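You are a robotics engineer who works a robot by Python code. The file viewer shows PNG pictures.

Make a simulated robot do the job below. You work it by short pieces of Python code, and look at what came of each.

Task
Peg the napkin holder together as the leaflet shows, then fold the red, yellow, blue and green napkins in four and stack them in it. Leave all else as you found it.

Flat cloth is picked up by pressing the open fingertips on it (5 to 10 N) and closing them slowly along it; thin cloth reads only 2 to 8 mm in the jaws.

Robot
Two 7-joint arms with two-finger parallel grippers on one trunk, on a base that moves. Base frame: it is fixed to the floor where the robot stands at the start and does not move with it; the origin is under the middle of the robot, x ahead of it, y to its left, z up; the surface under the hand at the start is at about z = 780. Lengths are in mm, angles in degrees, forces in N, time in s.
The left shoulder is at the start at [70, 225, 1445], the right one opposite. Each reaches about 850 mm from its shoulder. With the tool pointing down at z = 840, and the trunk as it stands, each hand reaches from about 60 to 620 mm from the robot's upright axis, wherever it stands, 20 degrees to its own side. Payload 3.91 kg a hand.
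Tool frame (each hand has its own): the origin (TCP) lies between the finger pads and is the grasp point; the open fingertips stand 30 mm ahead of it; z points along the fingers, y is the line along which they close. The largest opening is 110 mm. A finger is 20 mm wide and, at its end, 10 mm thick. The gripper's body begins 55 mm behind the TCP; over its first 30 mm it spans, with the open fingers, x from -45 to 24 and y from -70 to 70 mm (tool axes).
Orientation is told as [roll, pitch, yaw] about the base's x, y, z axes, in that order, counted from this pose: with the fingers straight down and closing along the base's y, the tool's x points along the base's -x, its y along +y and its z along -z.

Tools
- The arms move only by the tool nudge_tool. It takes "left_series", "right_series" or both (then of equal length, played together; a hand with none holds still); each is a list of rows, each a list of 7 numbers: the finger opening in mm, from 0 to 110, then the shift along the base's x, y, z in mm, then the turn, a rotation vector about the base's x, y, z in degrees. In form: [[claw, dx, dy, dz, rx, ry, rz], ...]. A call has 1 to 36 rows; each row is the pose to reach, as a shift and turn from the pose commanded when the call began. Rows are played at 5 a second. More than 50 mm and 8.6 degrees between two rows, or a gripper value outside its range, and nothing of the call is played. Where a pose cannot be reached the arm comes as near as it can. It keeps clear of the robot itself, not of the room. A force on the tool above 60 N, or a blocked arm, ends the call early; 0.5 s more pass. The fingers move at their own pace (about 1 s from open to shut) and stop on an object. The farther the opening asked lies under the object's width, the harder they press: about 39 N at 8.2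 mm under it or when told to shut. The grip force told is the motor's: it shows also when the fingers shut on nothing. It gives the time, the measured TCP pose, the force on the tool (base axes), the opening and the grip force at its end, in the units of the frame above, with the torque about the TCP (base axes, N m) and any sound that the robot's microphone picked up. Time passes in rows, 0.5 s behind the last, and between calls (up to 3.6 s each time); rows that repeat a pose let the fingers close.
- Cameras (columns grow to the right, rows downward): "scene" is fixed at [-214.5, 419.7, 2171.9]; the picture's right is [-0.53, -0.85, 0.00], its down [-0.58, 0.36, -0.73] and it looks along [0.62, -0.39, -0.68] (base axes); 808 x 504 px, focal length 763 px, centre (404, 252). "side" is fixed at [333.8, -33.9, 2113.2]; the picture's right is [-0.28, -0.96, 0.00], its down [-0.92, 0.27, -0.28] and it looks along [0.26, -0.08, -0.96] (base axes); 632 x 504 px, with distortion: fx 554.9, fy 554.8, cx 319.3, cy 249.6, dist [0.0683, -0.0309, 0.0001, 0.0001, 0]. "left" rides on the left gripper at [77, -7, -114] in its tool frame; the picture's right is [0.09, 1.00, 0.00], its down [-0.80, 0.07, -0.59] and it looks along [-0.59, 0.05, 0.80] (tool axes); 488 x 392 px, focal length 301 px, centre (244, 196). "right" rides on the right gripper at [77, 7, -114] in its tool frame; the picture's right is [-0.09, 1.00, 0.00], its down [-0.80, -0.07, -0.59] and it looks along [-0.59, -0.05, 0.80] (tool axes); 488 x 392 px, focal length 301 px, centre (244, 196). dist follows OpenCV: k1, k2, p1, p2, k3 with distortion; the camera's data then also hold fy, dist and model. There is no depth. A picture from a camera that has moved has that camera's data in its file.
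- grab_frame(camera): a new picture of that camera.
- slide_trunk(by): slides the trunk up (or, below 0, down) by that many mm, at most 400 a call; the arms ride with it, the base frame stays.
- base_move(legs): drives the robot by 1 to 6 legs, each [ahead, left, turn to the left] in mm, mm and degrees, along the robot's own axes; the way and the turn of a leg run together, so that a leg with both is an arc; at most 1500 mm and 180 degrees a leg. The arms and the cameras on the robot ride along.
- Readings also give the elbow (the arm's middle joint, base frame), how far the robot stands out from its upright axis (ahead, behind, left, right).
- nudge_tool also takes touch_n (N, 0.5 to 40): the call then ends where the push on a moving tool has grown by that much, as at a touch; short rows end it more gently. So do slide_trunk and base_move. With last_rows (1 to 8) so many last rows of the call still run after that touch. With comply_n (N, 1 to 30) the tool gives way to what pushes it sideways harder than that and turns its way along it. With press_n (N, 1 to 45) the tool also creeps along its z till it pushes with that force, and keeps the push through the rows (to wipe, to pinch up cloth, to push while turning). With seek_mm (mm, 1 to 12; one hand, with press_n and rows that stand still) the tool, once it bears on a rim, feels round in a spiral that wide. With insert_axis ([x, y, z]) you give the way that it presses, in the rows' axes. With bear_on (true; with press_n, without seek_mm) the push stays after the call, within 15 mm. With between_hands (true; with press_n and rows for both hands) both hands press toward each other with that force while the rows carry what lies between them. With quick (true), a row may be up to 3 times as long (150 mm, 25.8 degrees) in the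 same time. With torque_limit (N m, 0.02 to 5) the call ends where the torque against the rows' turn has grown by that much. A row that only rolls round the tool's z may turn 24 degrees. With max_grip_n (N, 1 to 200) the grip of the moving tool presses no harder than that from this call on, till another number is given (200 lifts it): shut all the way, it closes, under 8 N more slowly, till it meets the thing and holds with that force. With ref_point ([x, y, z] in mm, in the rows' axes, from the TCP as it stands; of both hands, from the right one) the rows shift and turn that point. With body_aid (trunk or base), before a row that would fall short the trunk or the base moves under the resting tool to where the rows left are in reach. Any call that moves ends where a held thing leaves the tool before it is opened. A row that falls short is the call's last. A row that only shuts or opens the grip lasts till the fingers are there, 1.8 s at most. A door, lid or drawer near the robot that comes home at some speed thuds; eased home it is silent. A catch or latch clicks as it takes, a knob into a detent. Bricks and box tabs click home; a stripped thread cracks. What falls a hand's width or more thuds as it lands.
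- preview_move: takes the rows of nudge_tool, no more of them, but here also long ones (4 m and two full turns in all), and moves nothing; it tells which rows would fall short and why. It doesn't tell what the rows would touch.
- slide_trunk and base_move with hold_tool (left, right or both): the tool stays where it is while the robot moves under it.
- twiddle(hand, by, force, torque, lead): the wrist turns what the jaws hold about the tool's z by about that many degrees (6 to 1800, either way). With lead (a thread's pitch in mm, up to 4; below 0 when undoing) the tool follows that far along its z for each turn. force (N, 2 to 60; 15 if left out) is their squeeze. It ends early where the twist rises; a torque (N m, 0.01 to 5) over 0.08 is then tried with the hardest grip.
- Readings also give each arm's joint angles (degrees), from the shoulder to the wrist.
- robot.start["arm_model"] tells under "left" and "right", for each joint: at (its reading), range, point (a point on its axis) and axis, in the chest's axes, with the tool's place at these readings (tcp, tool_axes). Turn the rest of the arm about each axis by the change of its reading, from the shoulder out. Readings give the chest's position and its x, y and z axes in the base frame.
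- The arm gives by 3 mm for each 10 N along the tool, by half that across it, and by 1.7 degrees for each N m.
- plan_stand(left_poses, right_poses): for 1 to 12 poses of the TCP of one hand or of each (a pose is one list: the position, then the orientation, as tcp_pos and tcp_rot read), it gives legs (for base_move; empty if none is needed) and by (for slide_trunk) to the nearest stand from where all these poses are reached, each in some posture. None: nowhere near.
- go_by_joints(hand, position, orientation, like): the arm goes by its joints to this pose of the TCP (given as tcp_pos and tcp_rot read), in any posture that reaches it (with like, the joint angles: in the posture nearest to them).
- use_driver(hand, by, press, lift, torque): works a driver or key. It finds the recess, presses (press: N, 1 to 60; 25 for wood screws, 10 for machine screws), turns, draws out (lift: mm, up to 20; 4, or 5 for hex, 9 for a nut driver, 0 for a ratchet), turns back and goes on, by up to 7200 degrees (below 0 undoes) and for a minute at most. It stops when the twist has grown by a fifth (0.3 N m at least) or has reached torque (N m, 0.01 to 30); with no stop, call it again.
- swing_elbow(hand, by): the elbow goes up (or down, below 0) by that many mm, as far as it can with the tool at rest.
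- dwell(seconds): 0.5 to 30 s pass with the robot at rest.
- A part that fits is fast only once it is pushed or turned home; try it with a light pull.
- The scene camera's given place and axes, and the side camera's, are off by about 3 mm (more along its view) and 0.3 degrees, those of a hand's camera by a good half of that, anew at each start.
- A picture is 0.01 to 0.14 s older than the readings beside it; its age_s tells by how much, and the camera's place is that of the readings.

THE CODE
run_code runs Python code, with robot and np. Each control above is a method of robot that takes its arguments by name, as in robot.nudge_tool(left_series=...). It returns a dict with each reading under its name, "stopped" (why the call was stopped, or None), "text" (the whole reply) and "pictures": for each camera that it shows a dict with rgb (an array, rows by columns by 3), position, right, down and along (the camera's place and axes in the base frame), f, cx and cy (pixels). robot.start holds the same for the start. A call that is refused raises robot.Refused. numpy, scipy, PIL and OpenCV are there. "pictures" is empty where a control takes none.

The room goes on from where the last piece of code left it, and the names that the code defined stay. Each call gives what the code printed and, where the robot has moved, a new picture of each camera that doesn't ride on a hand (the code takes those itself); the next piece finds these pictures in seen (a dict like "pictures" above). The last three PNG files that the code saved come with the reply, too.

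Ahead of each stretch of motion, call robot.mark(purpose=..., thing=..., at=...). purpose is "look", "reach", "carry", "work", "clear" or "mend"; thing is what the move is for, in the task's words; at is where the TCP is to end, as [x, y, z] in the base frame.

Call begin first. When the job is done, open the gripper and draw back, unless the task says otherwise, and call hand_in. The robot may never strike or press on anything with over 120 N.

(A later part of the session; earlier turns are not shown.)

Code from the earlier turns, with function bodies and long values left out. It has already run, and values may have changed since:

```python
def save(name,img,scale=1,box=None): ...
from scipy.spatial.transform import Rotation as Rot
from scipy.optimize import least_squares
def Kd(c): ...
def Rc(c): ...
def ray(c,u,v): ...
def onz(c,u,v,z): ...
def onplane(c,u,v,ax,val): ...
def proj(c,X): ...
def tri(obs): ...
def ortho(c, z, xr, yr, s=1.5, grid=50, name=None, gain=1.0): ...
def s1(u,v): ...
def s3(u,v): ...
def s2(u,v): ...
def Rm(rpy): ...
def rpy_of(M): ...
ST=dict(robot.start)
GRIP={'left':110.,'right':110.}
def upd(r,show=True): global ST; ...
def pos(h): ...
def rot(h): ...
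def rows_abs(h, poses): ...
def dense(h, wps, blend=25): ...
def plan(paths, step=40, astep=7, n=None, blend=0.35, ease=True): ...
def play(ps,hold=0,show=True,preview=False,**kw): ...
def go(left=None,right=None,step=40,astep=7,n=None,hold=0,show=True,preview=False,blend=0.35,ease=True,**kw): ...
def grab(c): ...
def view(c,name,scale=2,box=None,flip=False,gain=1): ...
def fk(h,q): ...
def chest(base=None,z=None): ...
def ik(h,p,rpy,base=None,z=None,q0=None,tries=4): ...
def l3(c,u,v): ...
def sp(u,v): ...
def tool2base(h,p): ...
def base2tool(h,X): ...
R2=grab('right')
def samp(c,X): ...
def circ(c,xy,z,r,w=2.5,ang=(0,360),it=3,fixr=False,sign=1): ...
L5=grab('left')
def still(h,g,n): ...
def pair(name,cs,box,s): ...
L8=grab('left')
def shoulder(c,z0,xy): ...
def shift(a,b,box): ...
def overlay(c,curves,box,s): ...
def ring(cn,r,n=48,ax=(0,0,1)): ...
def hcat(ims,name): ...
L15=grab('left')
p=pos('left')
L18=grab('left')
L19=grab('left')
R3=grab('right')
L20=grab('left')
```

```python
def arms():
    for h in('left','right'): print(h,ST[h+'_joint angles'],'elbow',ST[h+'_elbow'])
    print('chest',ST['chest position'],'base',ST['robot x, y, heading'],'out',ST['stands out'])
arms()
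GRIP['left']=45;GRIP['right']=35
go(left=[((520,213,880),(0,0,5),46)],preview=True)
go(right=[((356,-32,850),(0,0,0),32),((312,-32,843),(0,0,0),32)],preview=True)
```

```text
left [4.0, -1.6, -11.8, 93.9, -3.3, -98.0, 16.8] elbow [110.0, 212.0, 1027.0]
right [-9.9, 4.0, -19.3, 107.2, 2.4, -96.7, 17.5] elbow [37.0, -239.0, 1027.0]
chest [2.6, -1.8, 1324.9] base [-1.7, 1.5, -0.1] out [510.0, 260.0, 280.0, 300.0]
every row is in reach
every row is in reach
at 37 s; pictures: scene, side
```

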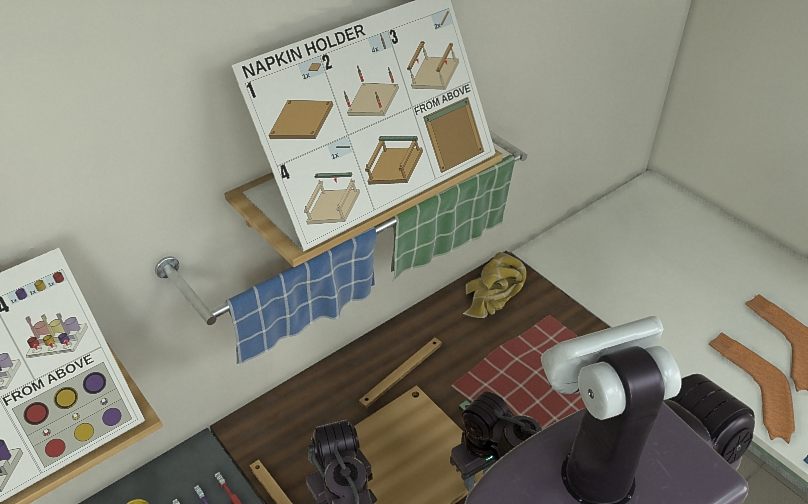

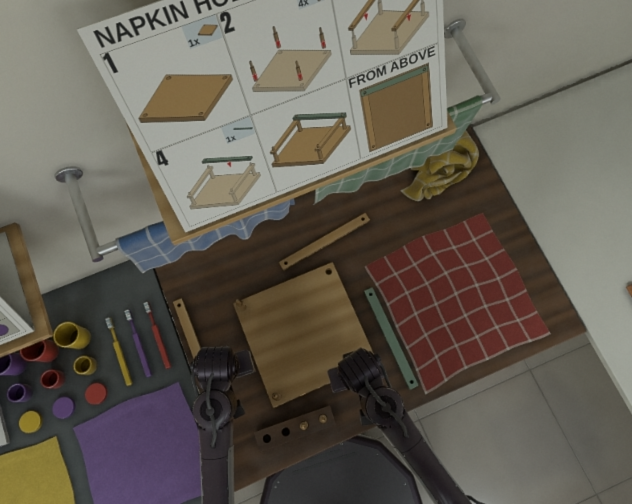

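```python
def play(ps,hold=0,show=True,preview=False,check=True,**kw):
    args={h+'_series':rows_abs(h,list(p)+[p[-1]]*hold) for h,p in ps.items()}
    if preview or check:
        r=robot.preview_move(**args)
        if preview: print(r['text']); return r
        if not r['text'].startswith('every row is in reach'): raise RuntimeError(r['text'])
    r=robot.nudge_tool(**args,**kw)
    for h,p in ps.items(): GRIP[h]=p[-1][0]
    upd(r,show)
    if r['stopped'] and 'touch_n' not in kw: raise RuntimeError(r['stopped'])
    return r
def upd(r,show=True):
    global ST
    ST={**ST,**{k:v for k,v in r.items() if k!='pictures'}}
    if show:
        print('t',r.get('time'),'stopped:',r.get('stopped'))
        for h in('left','right'):
            print(' ',h,'pos',np.round(ST[h+'_tcp_pos'],1),'rot',np.round(ST[h+'_tcp_rot'],1),'F',np.round(ST[h+'_contact_force'],1),'gap',ST[h+'_finger_gap'],'grip',ST[h+'_grip_force'])
    known=set(robot.start.keys())
    for k,v in r.items():
        if k not in known and 'joints allow' not in k and 'stopped in' not in k and (show or 'mean' not in k): print('  ',k,':',v)
    return r
go(left=[((520,213,880),(0,0,5),46)],right=[((356,-32,850),(0,0,0),32)],step=28)
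R4=grab('right');view(R4,'r.png',3)
L21=grab('left');view(L21,'l.png',2)
arms()
```

```text
t 39.7 stopped: None
  left pos [520.8 214.8 879.4] rot [-0.1  0.3  5.2] F [-1.1  0.5 -1.2] gap 44.7 grip 0.0
  right pos [356.  -31.3 850.5] rot [-0.1  0.  -0.2] F [ 0.1 -0.4 -0.2] gap 31.7 grip 0.0
   stops so far : 1
left [13.9, -1.6, 2.8, 84.5, -14.4, -98.7, 17.1] elbow [161.0, 218.0, 1039.0]
right [-5.3, 4.8, -36.0, 102.9, 5.9, -95.8, 30.6] elbow [59.0, -238.0, 1025.0]
chest [3.9, 0.6, 1324.9] base [-1.7, 1.6, -0.1] out [570.0, 260.0, 280.0, 300.0]
at 40 s; pictures: scene, side, r.png, l.png
```

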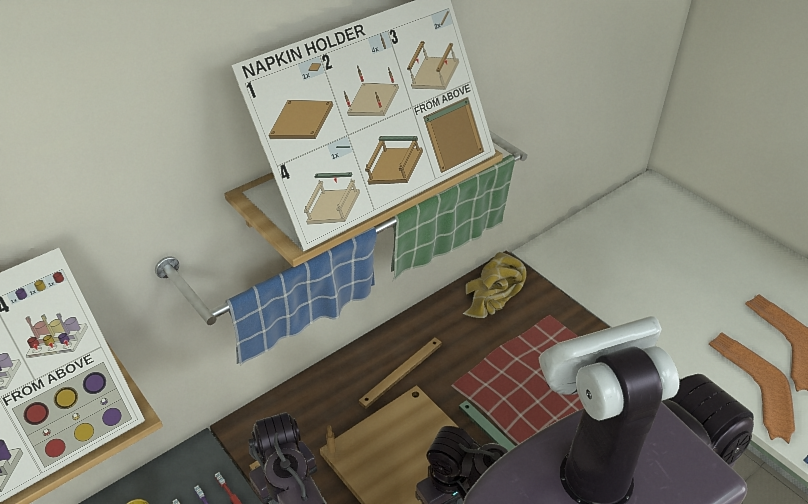

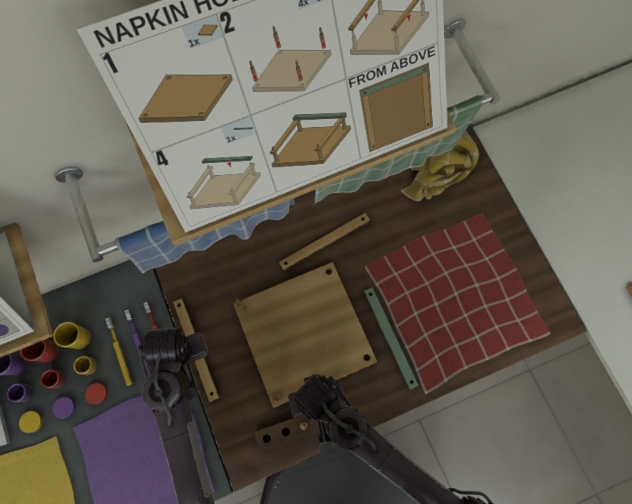

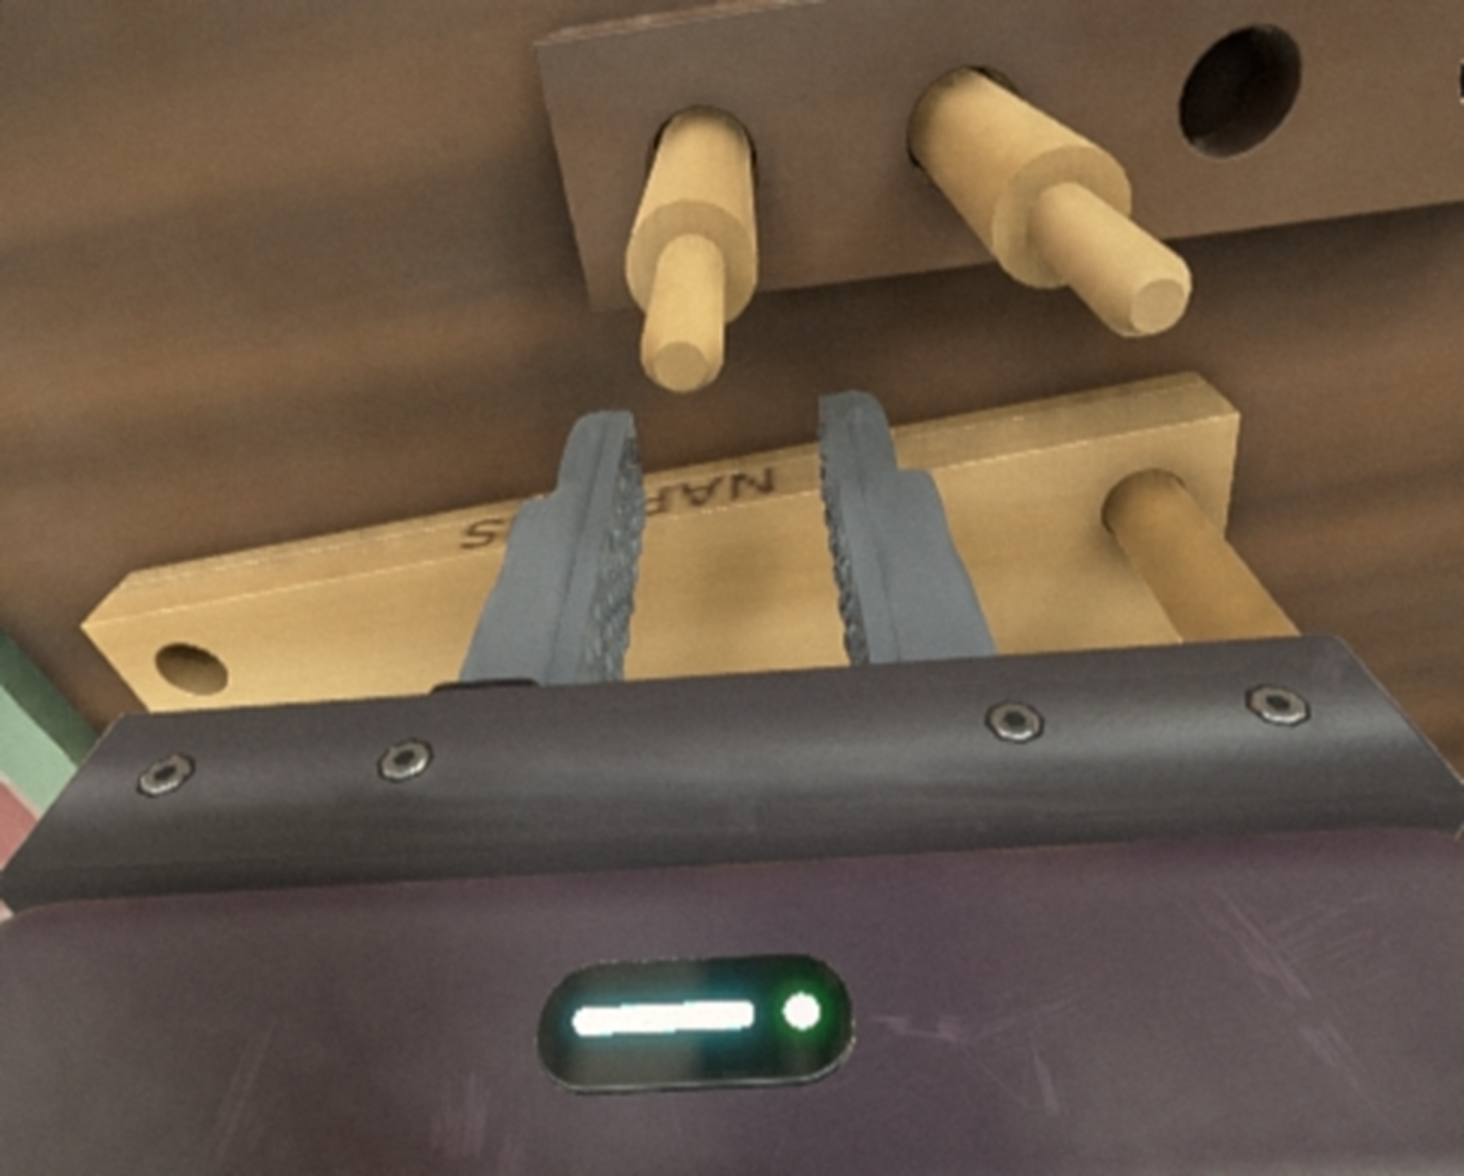

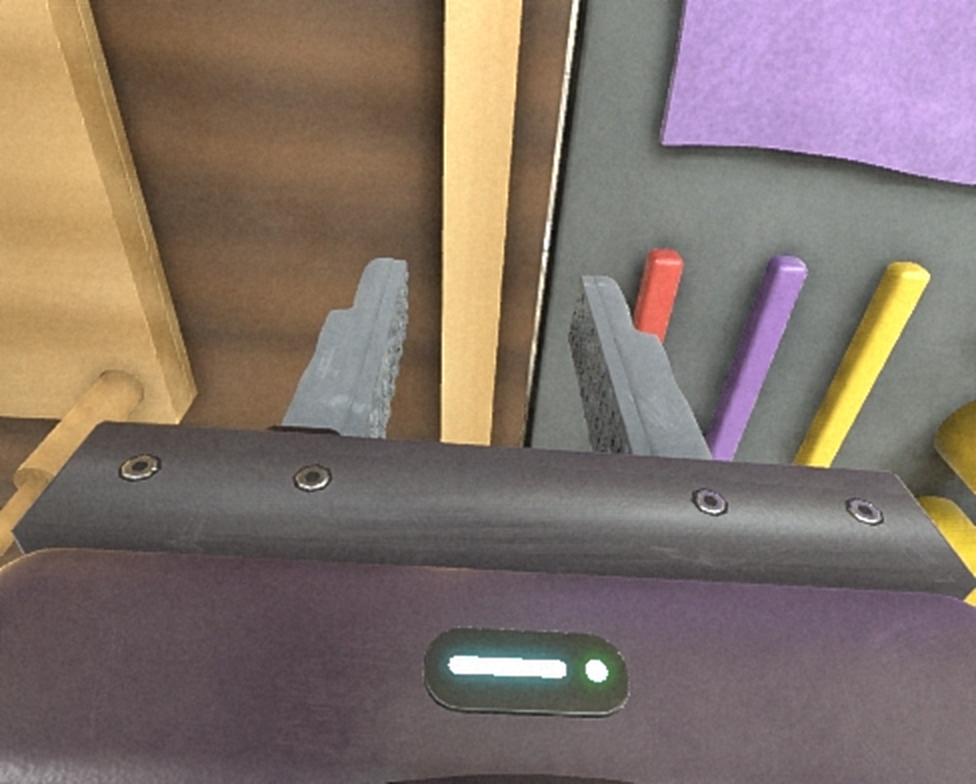

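```python
for y in(-15.85,15.85): print(y,proj(R4,tool2base('right',(10,y,30)))*3)
print('observed', (631,411),(820,395))
print('post4 top',onz(R4,681/3,366/3,884).round(1),'sh',onz(R4,692/3,263/3,852).round(1),'foot',onz(R4,705/3,158/3,801).round(1))
print('post3 top',onz(R4,1158/3,305/3,884).round(1),'sh',onz(R4,1062/3,217/3,852).round(1))
print('hole2',circ(R4,onz(R4,1240/3,91/3,801),801,9.2))
print('NR',circ(R4,onz(R4,191/3,668/3,798),798,8.3))
print('NL',circ(R4,onz(R4,1145/3,505/3,798),798,8.3,ang=(180,280),fixr=True))
print('green hole',tri([l3(R3,33,203),l3(R2,506,104)]))
S1=seen['side']
for nm,uv in dict(NR=(366.6,357.6),FR=(328.5,271.7)).items(): print(nm,circ(S1,onz(S1,*uv,798),798,8.3,w=4))
```

```text
-15.85 [636.88588252 411.10834687]
15.85 [820.12617399 396.29106689]
observed (631, 411) (820, 395)
post4 top [312.4 -32.2 884. ] sh [312.5 -32.4 852. ] foot [310.6 -32.  801. ]
post3 top [310.5  11.2 884. ] sh [311.1  12.  852. ]
hole2 (array([308.93,  54.3 ]), 9.24, 0.09)
NR (array([ 415.19, -170.49]), 8.43, 0.1)
NL (array([387.31,  53.78]), 8.3, 0.08)
green hole (array([ 332.7, -251.5,  791. ]), [0.3, 0.3])
NR (array([ 412.74, -172.41]), 7.71, 0.22)
FR (array([ 634.11, -145.96]), 7.13, 0.46)
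at 40 s; pictures: none, as the robot has not moved
```

```python
go(right=[((312,-31.8,843),(0,0,0),32)],step=25,show=False)
r=upd(robot.nudge_tool(right_series=[[0,0,0,0,0,0,0]]));GRIP['right']=0
robot.mark(purpose='carry',thing='third post',at=[636.6,-143,843])
p=pos('right')
go(right=[((p[0],p[1],874),None,0),((p[0]+25,p[1]-8,886),None,0),((610,-134,886),None,0),((636.6,-143,868),None,0)],step=32,blend=0.25)
R5=grab('right')
print('FR',circ(R5,(636.6,-143),798,8.3,ang=(100,260),w=2.5))
hcat([overlay(c,[],(210,95,280,225),7) for c in(L18,R5)],'l.png')
view(R5,'r.png',2)
```

```text
stops so far : 1
t 41.6 stopped: None
  left pos [520.4 214.2 879.6] rot [-0.1  0.3  5.2] F [-0.2  1.  -0.7] gap 44.7 grip 0.1
  right pos [311.8 -31.3 843.2] rot [0.1 0.1 0.3] F [-0.5 -0.1  0.3] gap 14.8 grip 38.9
   left_mean force : [-0.27, 0.9, -0.77]
   right_mean force : [0.09, 0.01, -0.14]
   stops so far : 1
t 44.6 stopped: None
  left pos [520.4 214.2 879.7] rot [-0.1  0.2  5.2] F [-0.3  1.5 -0.7] gap 44.7 grip 0.0
  right pos [ 637.  -142.8  867.3] rot [0.1 0.  0.3] F [-1.5  1.9 -1.7] gap 14.7 grip 39.7
   stops so far : 1
FR (array([ 636.91, -141.76]), 8.24, 0.09)
at 45 s; pictures: scene, side, l.png, r.png
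```

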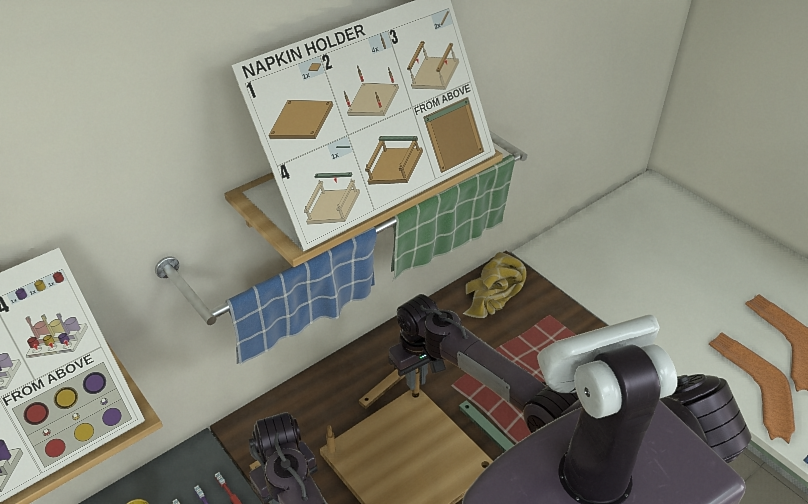

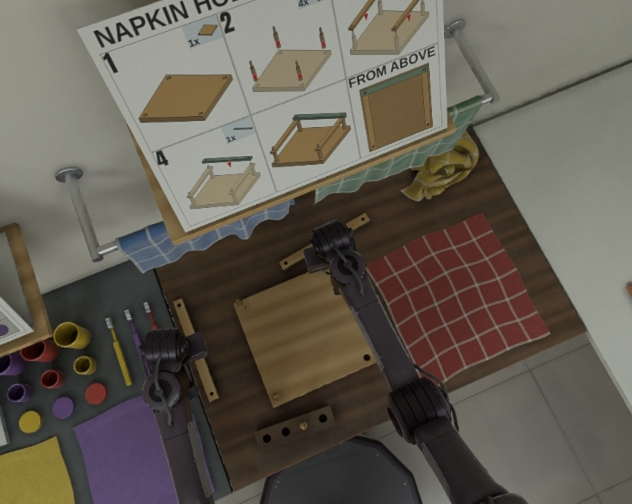

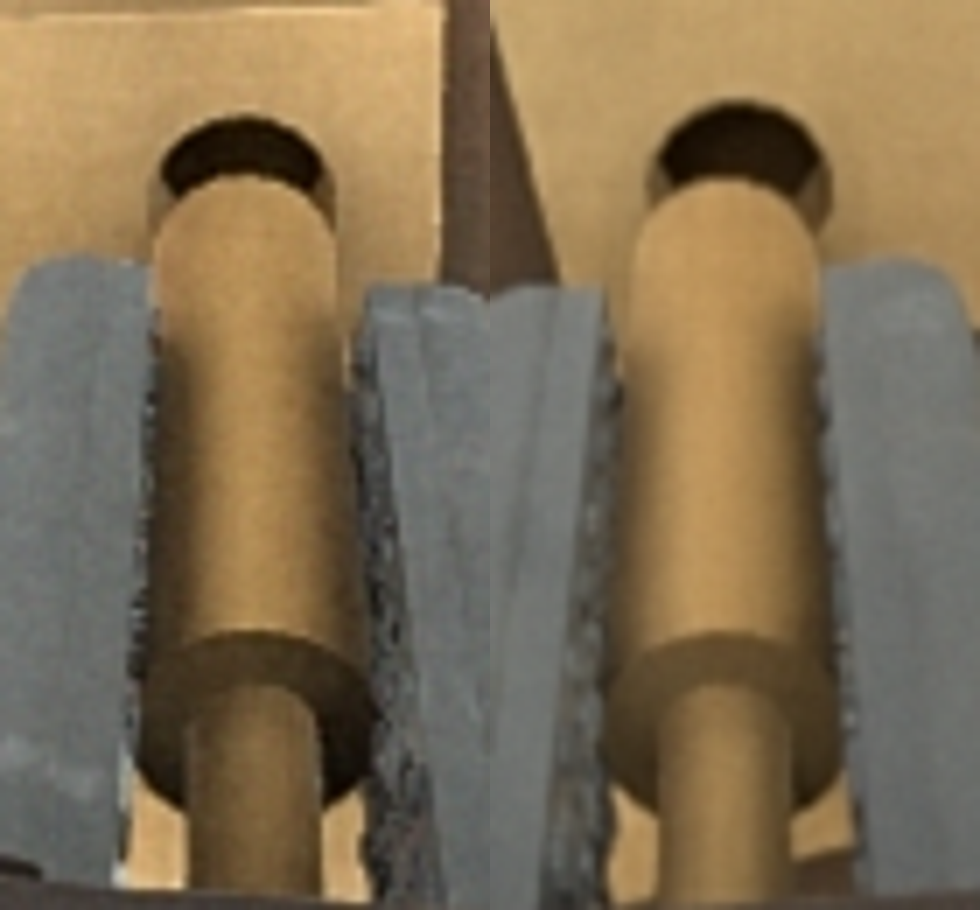

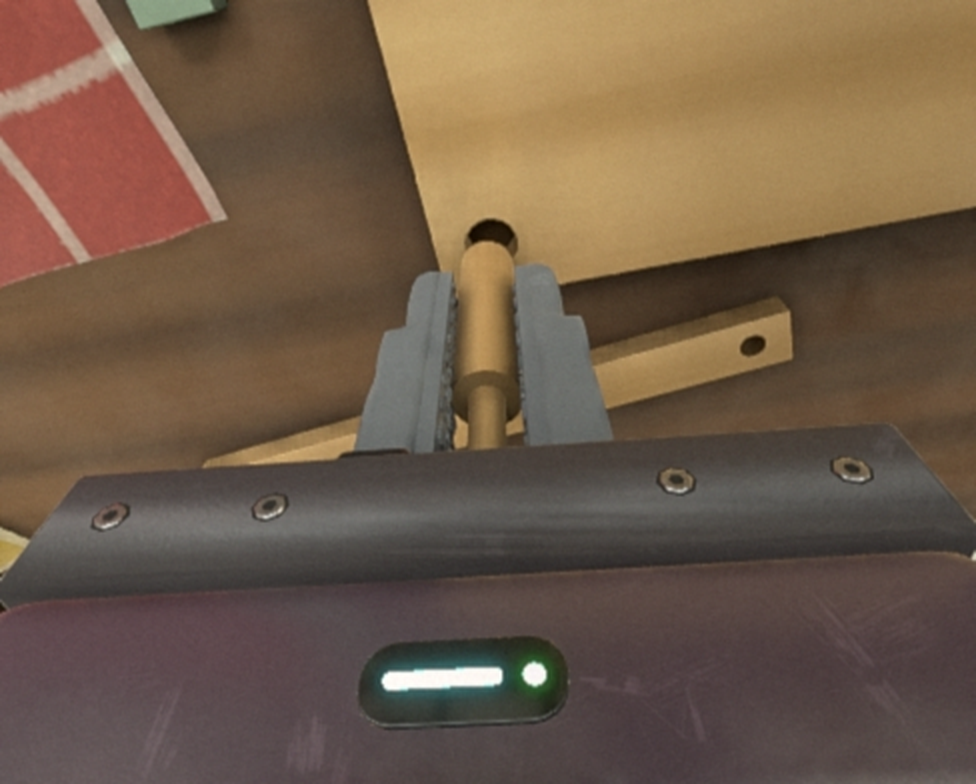

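```python
robot.mark(purpose='work',thing='third post',at=[636.3,-141.5,843])
go(right=[((636.3,-141.5,862),None,0),((636.3,-141.5,843),None,0),((633.8,-141.7,833),None,0)],step=6,ease=False,blend=0.1,touch_n=15)
R6=grab('right')
hcat([overlay(c,[],(210,95,280,225),7) for c in(L19,R6)],'l.png')
```

```text
t 46.1 stopped: stopped in row 4 (right hand): the force on the tool changed by as much as was asked; the commanded pose now lies on the row's line, as far along as the tool got
  left pos [520.6 214.3 879.7] rot [-0.1  0.2  5.2] F [-0.7  1.4 -0.4] gap 44.7 grip 0.1
  right pos [ 638.4 -141.2  859.2] rot [ 0.1 -0.2  0.3] F [0.3 0.9 1.6] gap 14.7 grip 38.6
   stops so far : 1
at 46 s; pictures: scene, side, l.png
```

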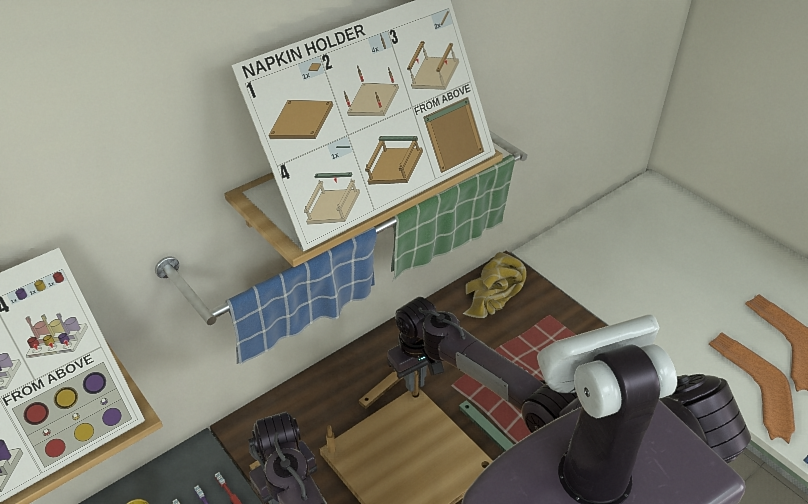

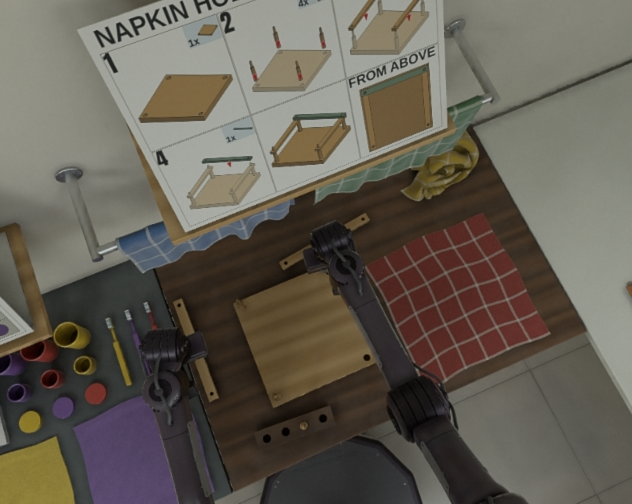

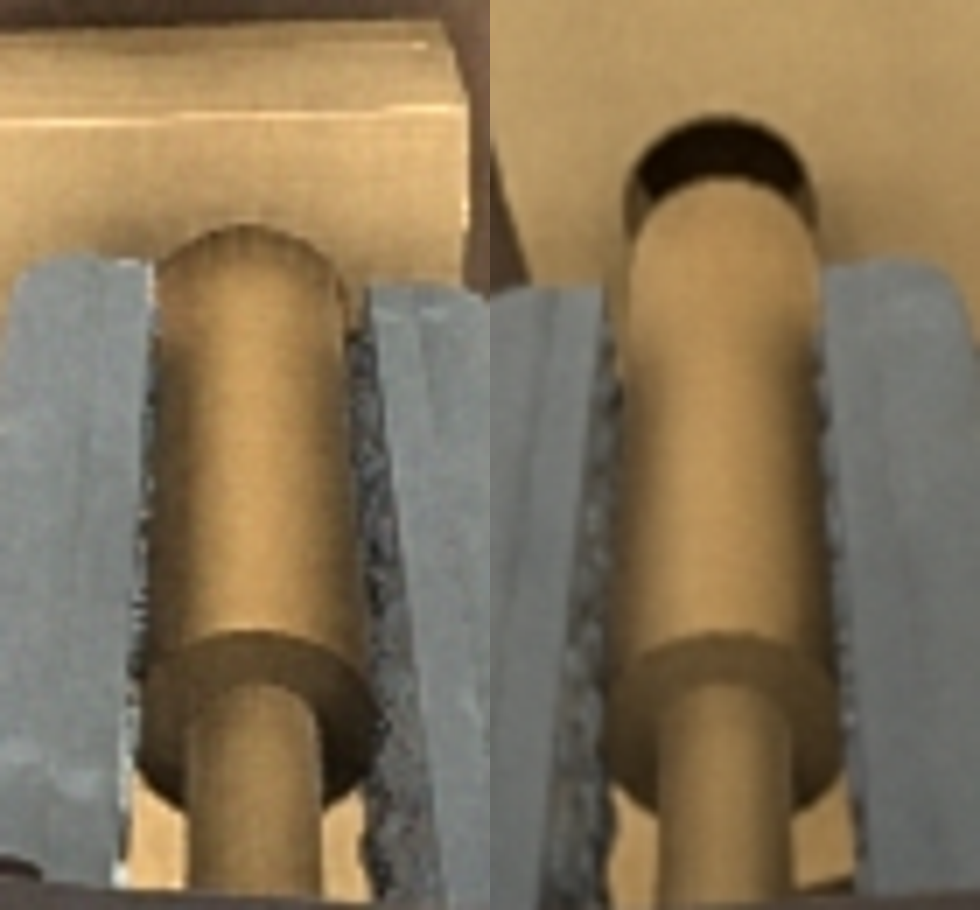

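```python
robot.mark(purpose='mend',thing='third post',at=[635,-141.5,843])
upd(robot.nudge_tool(right_series=[[0,-0.5,0,3,0,0,0],[0,-3,-0.2,3,0,0,0]]))
R7=grab('right')
print('FR',circ(R7,(636.6,-142),798,8.3,ang=(110,250),w=2.5))
hcat([overlay(c,[],(210,95,280,165),7) for c in(L8,L5,R7)],'l.png')
```

```text
t 46.9 stopped: None
  left pos [520.4 214.1 879.8] rot [-0.1  0.2  5.2] F [-1.1  1.3  0.1] gap 44.7 grip 0.0
  right pos [ 633.9 -142.2  861.1] rot [0.1 0.  0.3] F [-0.1  0.2 -1.9] gap 14.7 grip 38.4
   stops so far : 1
FR (array([ 637.2 , -142.22]), 8.93, 0.09)
at 47 s; pictures: scene, side, l.png
```

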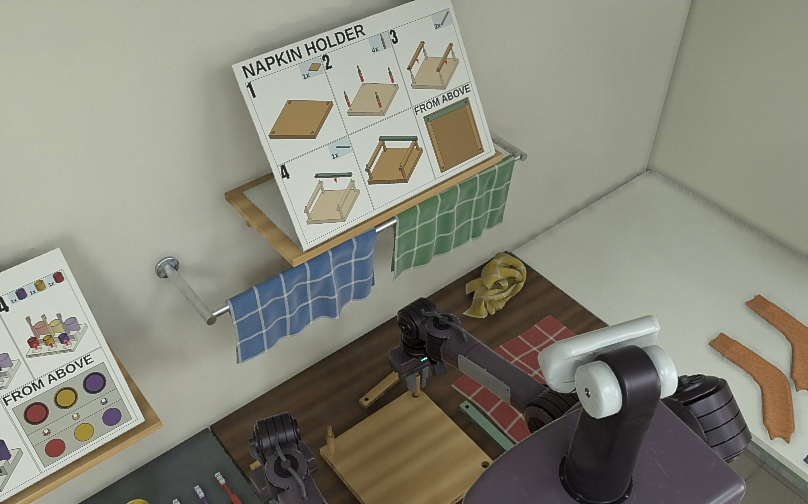

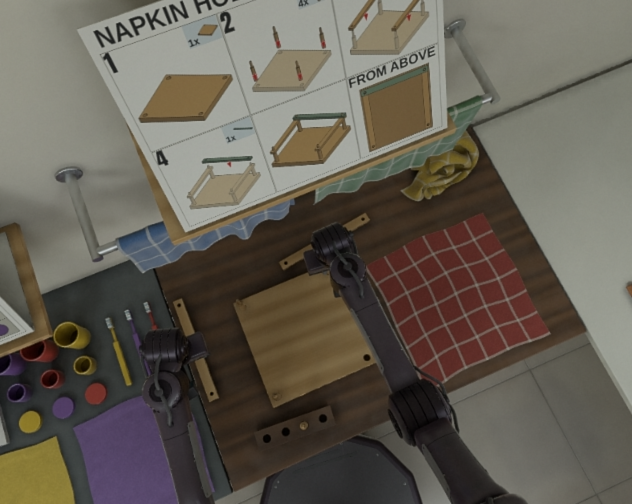

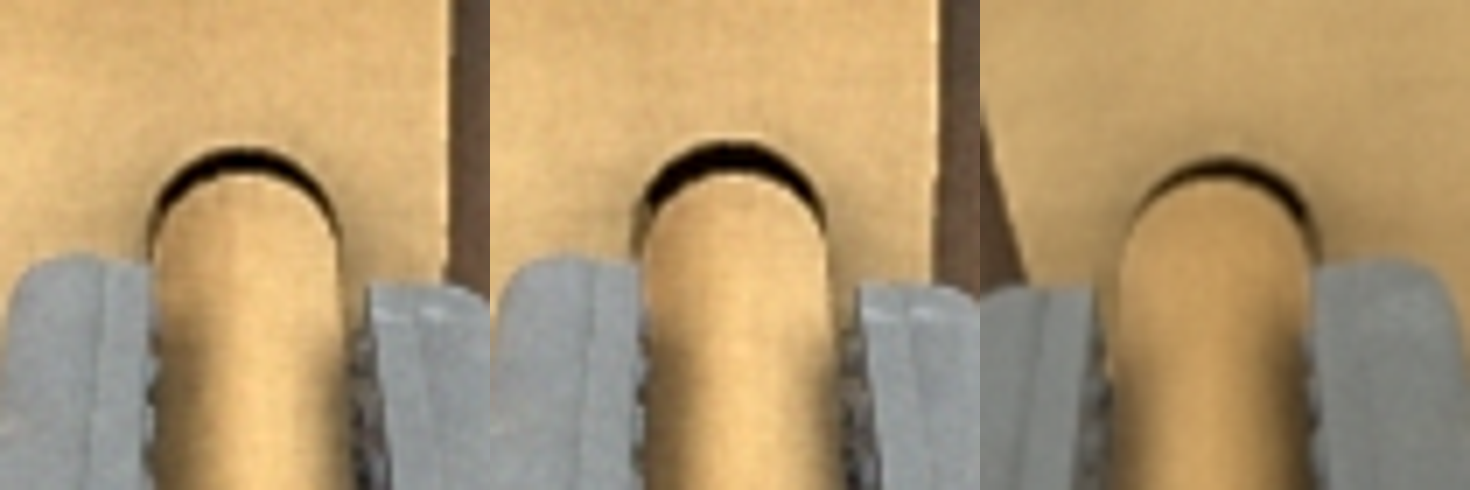

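```python
robot.mark(purpose='work',thing='third post',at=[634.3,-141.7,843])
r=upd(robot.nudge_tool(right_series=[[0,0,0.5,-3,0,0,0],[0,0,0.5,-8,0,0,0],[0,0,0.5,-13,0,0,0],[0,0,0.5,-18,0,0,0],[0,-1.2,0.4,-23,0,0,0],[0,-2.4,0.3,-28,0,0,0]],touch_n=15))
R8=grab('right')
hcat([overlay(c,[],(210,95,280,225),7) for c in(L19,R8)],'l.png')
```

```text
t 48.8 stopped: stopped in row 6 (right hand): the force on the tool changed by as much as was asked; the commanded pose now lies on the row's line, as far along as the tool got
  left pos [520.5 214.2 879.7] rot [-0.1  0.2  5.2] F [-0.6  0.6  0.1] gap 44.7 grip 0.1
  right pos [ 634.6 -141.3  844.2] rot [ 0.  -0.2  0.3] F [ 0.1 -0.4  2.4] gap 14.7 grip 39.3
   stops so far : 1
at 49 s; pictures: scene, side, l.png
```

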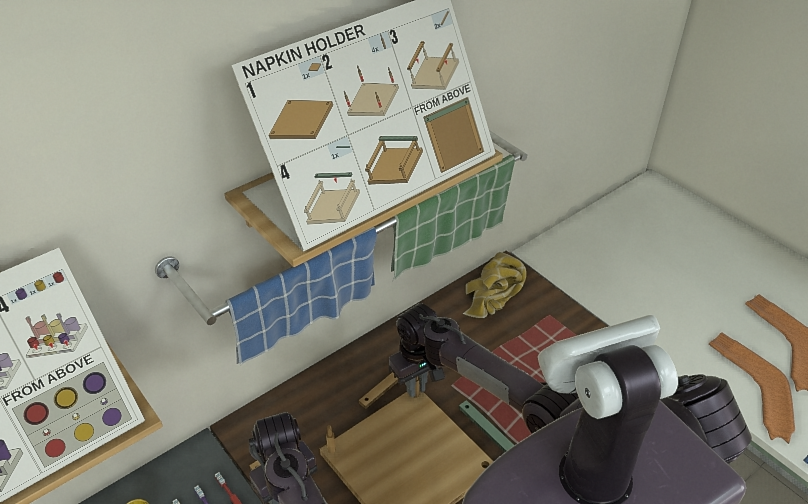

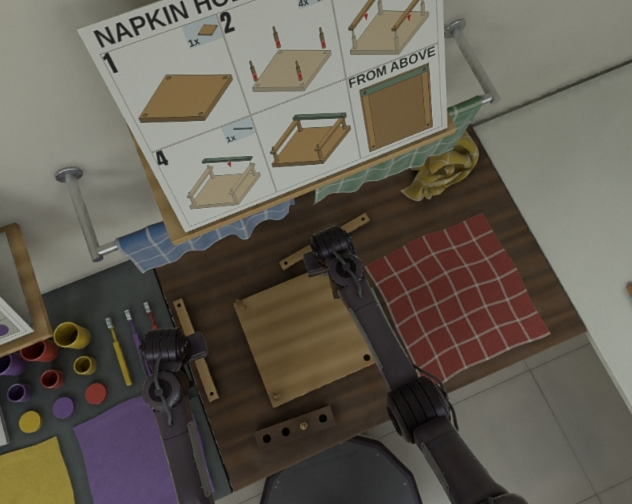

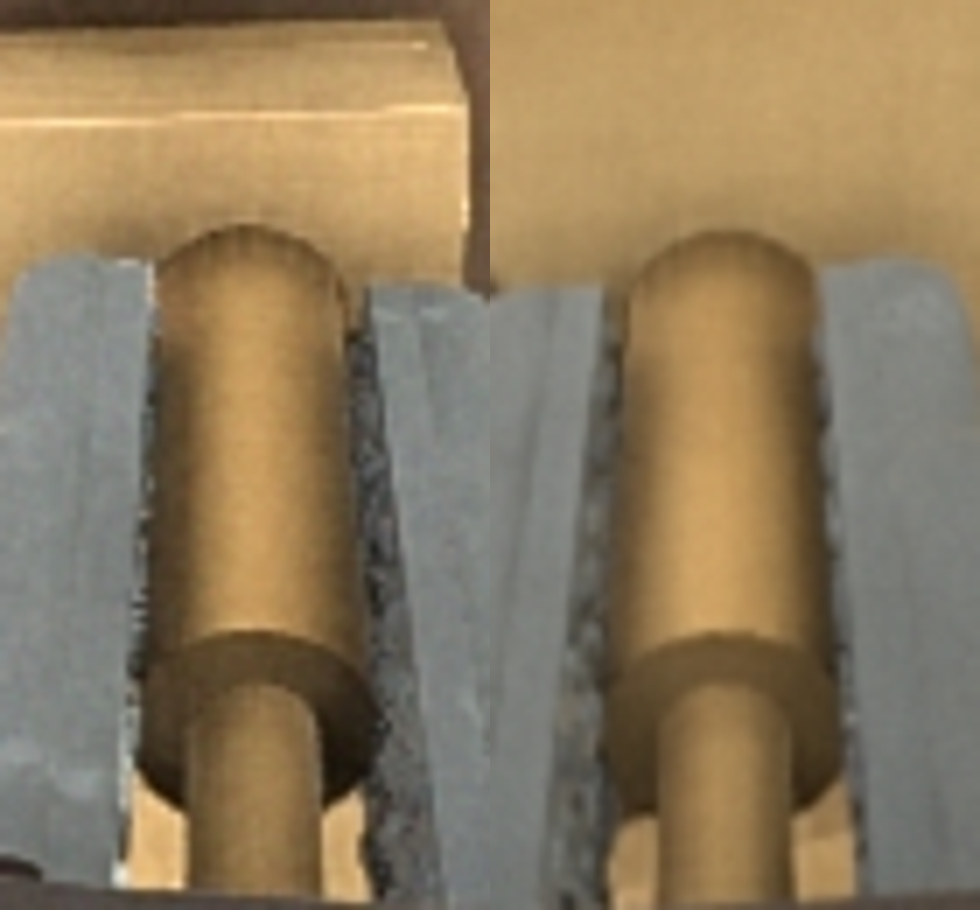

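```python
robot.mark(purpose='clear',thing='third post',at=[595,-141,852])
upd(robot.nudge_tool(right_series=[[32,0,0,1,0,0,0]]),show=False);GRIP['right']=32
robot.mark(purpose='reach',thing='fourth post',at=[310,12.2,843])
go(right=[((595,-141,852),(0,0,0),32),((380,-10,854),None,32),((346,12,850),None,32)],step=32)
R9=grab('right');view(R9,'r.png',3)
```

```text
stops so far : 1
t 52.7 stopped: stopped in row 11 (left hand): the arm was blocked (arm near the robot's body); the commanded pose is now the measured one
  left pos [521.6 214.3 879.2] rot [-0.1  0.3  5.2] F [-0.8  1.3  0.3] gap 44.7 grip 0.0
  right pos [412.7 -30.4 853.4] rot [ 0.2  0.1 -0.2] F [-0.2  0.6  0.2] gap 31.7 grip 0.0
   stops so far : 2
Traceback (most recent call last):
  File "code37", line 5, in <module>
    go(right=[((595,-141,852),(0,0,0),32),((380,-10,854),None,32),((346,12,850),None,32)],step=32)
    ~~^^^^^^^^^^^^^^^^^^^^^^^^^^^^^^^^^^^^^^^^^^^^^^^^^^^^^^^^^^^^^^^^^^^^^^^^^^^^^^^^^^^^^^^^^^^^
  File "code5", line 71, in go
    return play(plan(paths,step,astep,n,blend,ease),hold,show,preview,**kw)
  File "code31", line 11, in play
    if r['stopped'] and 'touch_n' not in kw: raise RuntimeError(r['stopped'])
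                                             ^^^^^^^^^^^^^^^^^^^^^^^^^^^^^^^^
RuntimeError: stopped in row 11 (left hand): the arm was blocked (arm near the robot's body); the commanded pose is now the measured one
at 53 s; pictures: scene, side
```

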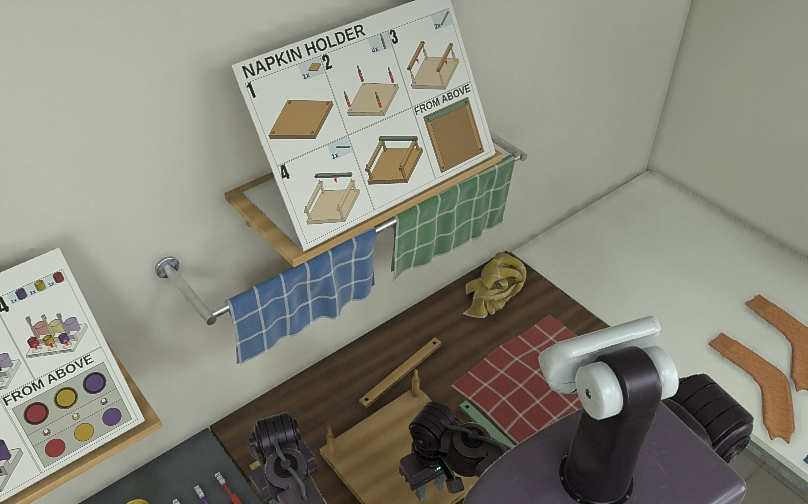

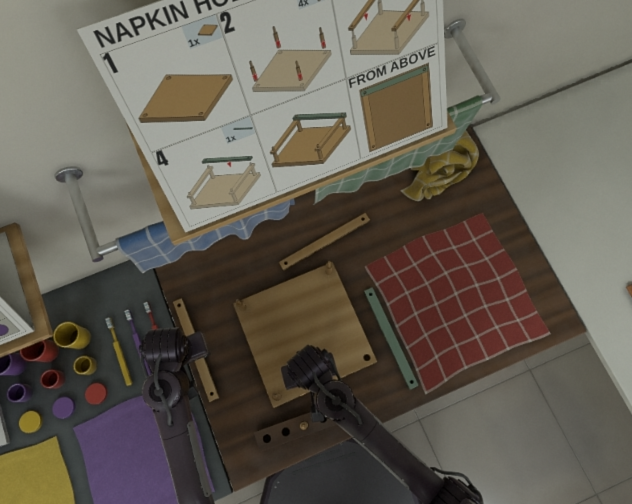

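```python
arms()
go(right=[((380,-10,854),(0,0,0),32),((346,12,850),None,32),((310,12.2,843),None,32)],step=25,preview=True)
for h in('left','right'):
    c,C=chest();a,B,pts=fk(h,ST[h+'_joint angles']);print(h,(pts@C.T+c).round(0).tolist())
```

```text
left [13.8, -1.6, 2.7, 84.7, -14.3, -98.7, 17.1] elbow [161.0, 217.0, 1039.0]
right [2.2, -0.4, -31.9, 94.2, 8.3, -96.1, 23.8] elbow [98.0, -212.0, 1026.0]
chest [5.4, 0.5, 1324.8] base [-1.7, 1.6, -0.1] out [570.0, 260.0, 280.0, 290.0]
every row is in reach
left [[72.0, 156.0, 1325.0], [72.0, 226.0, 1325.0], [93.0, 223.0, 1237.0], [162.0, 218.0, 1038.0], [447.0, 230.0, 1060.0], [520.0, 215.0, 1071.0], [519.0, 215.0, 1016.0]]
right [[72.0, -154.0, 1325.0], [72.0, -224.0, 1325.0], [75.0, -224.0, 1235.0], [100.0, -212.0, 1026.0], [342.0, -61.0, 1037.0], [411.0, -31.0, 1045.0], [411.0, -31.0, 990.0]]
at 53 s; pictures: scene, side
```

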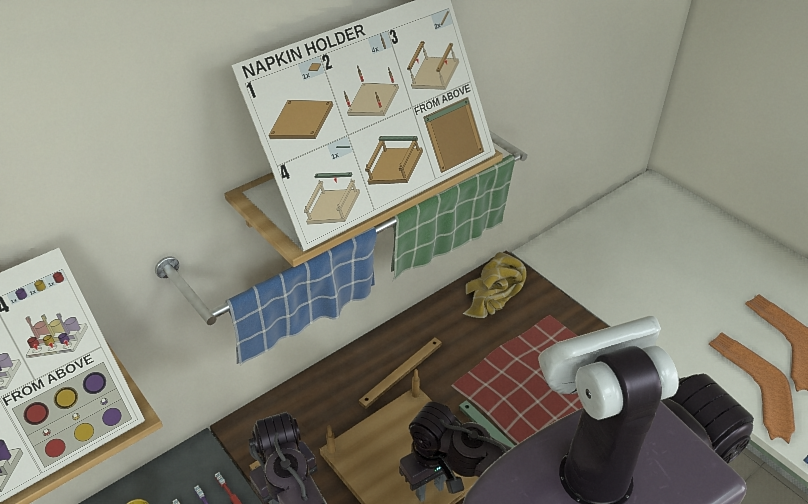

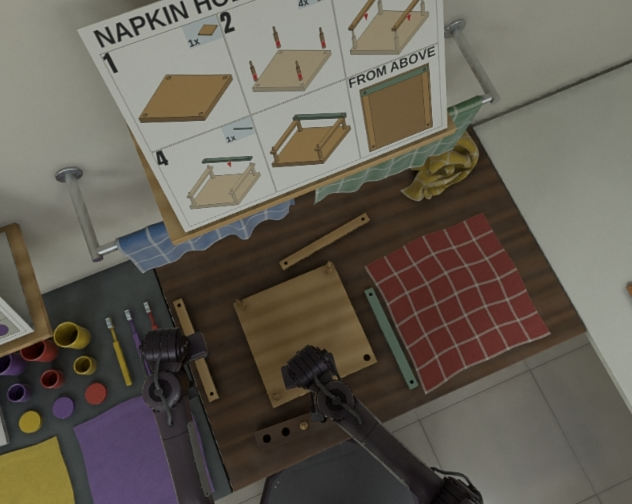

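```python
upd(robot.swing_elbow(hand='right',by=15),show=False);arms()
GRIP['right']=32
go(right=[((380,-10,854),(0,0,0),32),((346,12,850),None,32)],step=25)
arms()
R9=grab('right');view(R9,'r.png',3)
```

```text
stops so far : 2
left [13.8, -1.6, 2.7, 84.7, -14.3, -98.7, 17.1] elbow [161.0, 217.0, 1039.0]
right [2.2, -0.4, -31.9, 94.2, 8.3, -96.1, 23.8] elbow [98.0, -212.0, 1026.0]
chest [4.5, 0.6, 1324.8] base [-1.7, 1.6, -0.1] out [570.0, 260.0, 280.0, 290.0]
t 53.8 stopped: stopped in row 1 (left hand): the arm was blocked (arm near the robot's body); the commanded pose is now the measured one
  left pos [520.6 214.3 879.5] rot [-0.1  0.3  5.2] F [0.2 1.1 0.2] gap 44.7 grip 0.0
  right pos [412.1 -30.5 853.7] rot [ 0.1  0.1 -0.2] F [ 1.3  1.  -1.4] gap 31.7 grip 0.1
   stops so far : 3
Traceback (most recent call last):
  File "code39", line 4, in <module>
    go(right=[((380,-10,854),(0,0,0),32),((346,12,850),None,32)],step=25)
    ~~^^^^^^^^^^^^^^^^^^^^^^^^^^^^^^^^^^^^^^^^^^^^^^^^^^^^^^^^^^^^^^^^^^^
  File "code5", line 71, in go
    return play(plan(paths,step,astep,n,blend,ease),hold,show,preview,**kw)
  File "code31", line 11, in play
    if r['stopped'] and 'touch_n' not in kw: raise RuntimeError(r['stopped'])
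                                             ^^^^^^^^^^^^^^^^^^^^^^^^^^^^^^^^
RuntimeError: stopped in row 1 (left hand): the arm was blocked (arm near the robot's body); the commanded pose is now the measured one
at 54 s; pictures: scene, side
```

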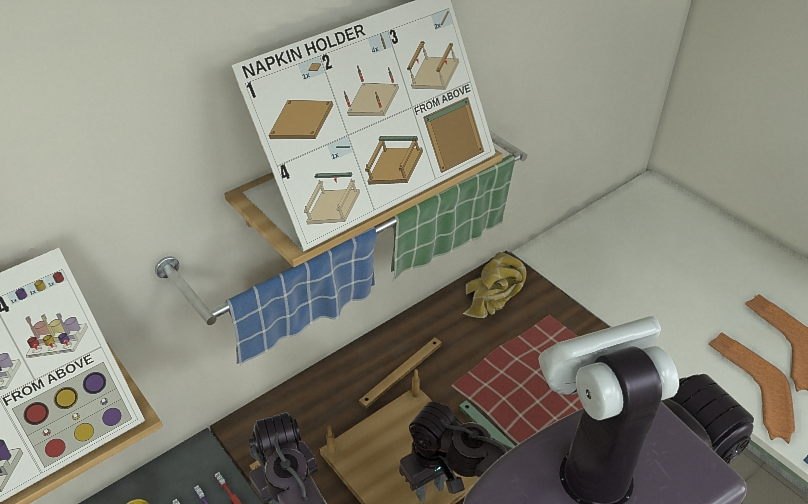

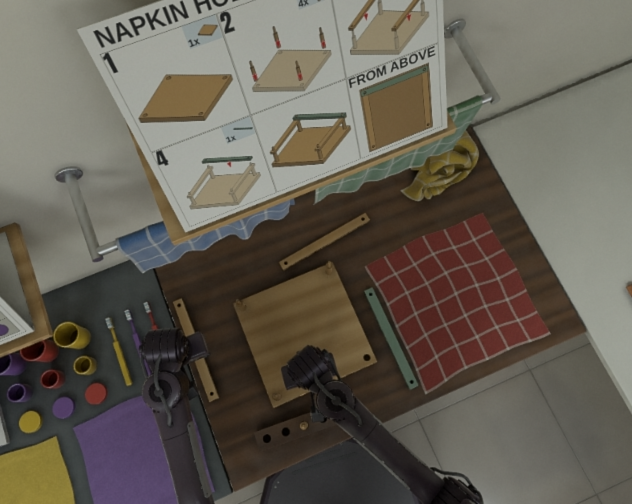

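```python
robot.mark(purpose='mend',thing='left elbow clear of the trunk',at=[520,214,880])
r=upd(robot.swing_elbow(hand='left',by=25),show=False);print(r['text'])
```

```text
stops so far : 3
time: 55.4
left_tcp_pos: [520.7, 214.0, 879.0]
left_tcp_rot: [-0.1, 0.2, 5.2]
left_contact_force: [0.0, 1.4, -0.5]
left_moment: [-0.36, 0.08, 0.09]
left_finger_gap: 44.7
left_grip_force: 0.0
left_joint angles: [23.0, -5.9, 19.0, 73.2, -74.8, -102.9, 64.1]
left_elbow: [204.0, 200.0, 1057.0]
right_tcp_pos: [412.3, -30.5, 853.6]
right_tcp_rot: [0.1, 0.1, -0.2]
right_contact_force: [0.1, 0.4, -1.2]
right_moment: [0.04, -0.12, 0.15]
right_finger_gap: 31.7
right_grip_force: 0.1
right_joint angles: [2.1, -0.4, -31.9, 94.2, 8.3, -96.1, 23.8]
right_elbow: [98.0, -212.0, 1026.0]
trunk travel left (down, up): [-820.0, 120.0]
robot x, y, heading: [-1.7, 1.6, -0.1]
stands out: [570.0, 260.0, 330.0, 290.0]
chest position: [4.9, 0.6, 1324.9]
chest axes: [[1.0, 0.0, -0.0037], [0.0, 1.0, -0.0005], [0.0037, 0.0005, 1.0]]
stops so far: 3
at 55 s; pictures: scene, side
```

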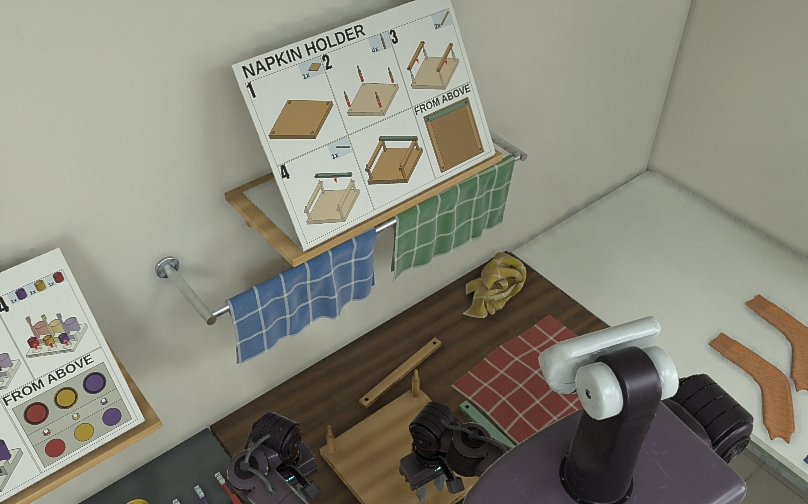

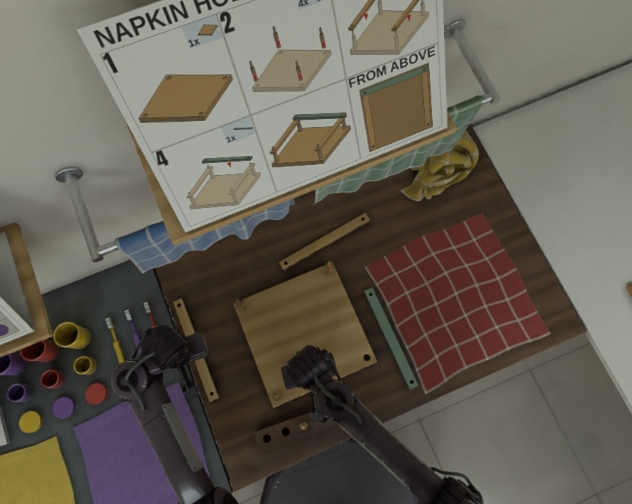

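```python
def ik5(h,p,rpy,j5,q0=None,base=None,z=None):
    c,C=chest(base,z);M=Rm(rpy) if np.ndim(rpy)==1 else rpy
    pt=C.T@(np.array(p)-c);Mt=C.T@M
    def f(q):
        a,B,_=fk(h,q);return np.concatenate([a-pt,3*Rot.from_matrix(B@Mt.T).as_rotvec(degrees=True),[q[4]-j5]])
    r=least_squares(f,np.array(q0 if q0 is not None else ST[h+'_joint angles'],float))
    pts=fk(h,r.x)[2]@C.T+c
    return round(float(np.linalg.norm(r.fun)),1),r.x.round(1).tolist(),pts[3].round(0).tolist(),pts[4].round(0).tolist()
for p in[(412,-30,853),(346,12,850),(310,12,843)]:
    for j5 in(-40,-20,0,10,20,40): print(p,ik5('right',p,(0,0,0),j5))
```

```text
(412, -30, 853) (0.0, [2.8, -5.6, -19.1, 90.8, -40.0, -96.7, 59.3], [104.0, -189.0, 1028.0], [374.0, -94.0, 1034.0])
(412, -30, 853) (0.0, [1.8, -3.1, -24.3, 92.9, -20.0, -96.1, 44.3], [99.0, -200.0, 1027.0], [359.0, -82.0, 1035.0])
(412, -30, 853) (0.0, [2.1, -1.2, -29.7, 93.6, -0.0, -95.8, 29.7], [99.0, -208.0, 1026.0], [347.0, -67.0, 1035.0])
(412, -30, 853) (0.0, [2.7, -0.5, -32.3, 93.4, 10.0, -95.9, 22.4], [102.0, -211.0, 1026.0], [343.0, -58.0, 1035.0])
(412, -30, 853) (0.0, [3.6, 0.0, -35.0, 92.9, 20.0, -96.1, 15.0], [106.0, -213.0, 1027.0], [340.0, -49.0, 1035.0])
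(412, -30, 853) (0.0, [6.2, 0.4, -40.1, 90.8, 40.0, -96.7, 0.1], [119.0, -214.0, 1028.0], [338.0, -30.0, 1034.0])
(346, 12, 850) (0.0, [-3.3, -3.1, -29.7, 96.6, -40.0, -96.7, 69.4], [71.0, -198.0, 1026.0], [320.0, -58.0, 1031.0])
(346, 12, 850) (0.0, [-3.5, -0.0, -35.1, 98.4, -20.0, -95.9, 54.9], [69.0, -213.0, 1025.0], [303.0, -49.0, 1032.0])
(346, 12, 850) (0.0, [-2.5, 2.2, -40.6, 99.1, 0.0, -95.6, 40.7], [73.0, -223.0, 1024.0], [289.0, -37.0, 1033.0])
(346, 12, 850) (0.0, [-1.6, 3.0, -43.5, 98.9, 10.0, -95.7, 33.6], [77.0, -226.0, 1025.0], [284.0, -29.0, 1032.0])
(346, 12, 850) (0.0, [-0.5, 3.5, -46.3, 98.4, 20.0, -95.9, 26.4], [82.0, -228.0, 1025.0], [279.0, -21.0, 1032.0])
(346, 12, 850) (0.0, [2.6, 3.7, -51.8, 96.6, 40.0, -96.7, 12.0], [97.0, -228.0, 1026.0], [273.0, -3.0, 1031.0])
(310, 12, 843) (0.0, [-7.2, 0.6, -33.5, 100.6, -40.0, -95.4, 73.2], [50.0, -217.0, 1025.0], [289.0, -59.0, 1026.0])
(310, 12, 843) (0.0, [-7.1, 3.8, -38.8, 102.3, -20.0, -94.6, 58.9], [49.0, -232.0, 1025.0], [271.0, -52.0, 1027.0])
(310, 12, 843) (0.0, [-6.0, 6.0, -44.4, 102.9, -0.0, -94.4, 44.7], [54.0, -242.0, 1025.0], [257.0, -41.0, 1027.0])
(310, 12, 843) (0.0, [-5.0, 6.7, -47.2, 102.7, 10.0, -94.4, 37.6], [58.0, -245.0, 1025.0], [251.0, -34.0, 1027.0])
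(310, 12, 843) (0.0, [-3.8, 7.1, -50.1, 102.3, 20.0, -94.6, 30.5], [64.0, -246.0, 1025.0], [246.0, -26.0, 1027.0])
(310, 12, 843) (0.0, [-0.7, 7.2, -55.8, 100.6, 40.0, -95.4, 16.2], [79.0, -246.0, 1025.0], [238.0, -9.0, 1026.0])
at 55 s; pictures: none, as the robot has not moved
```

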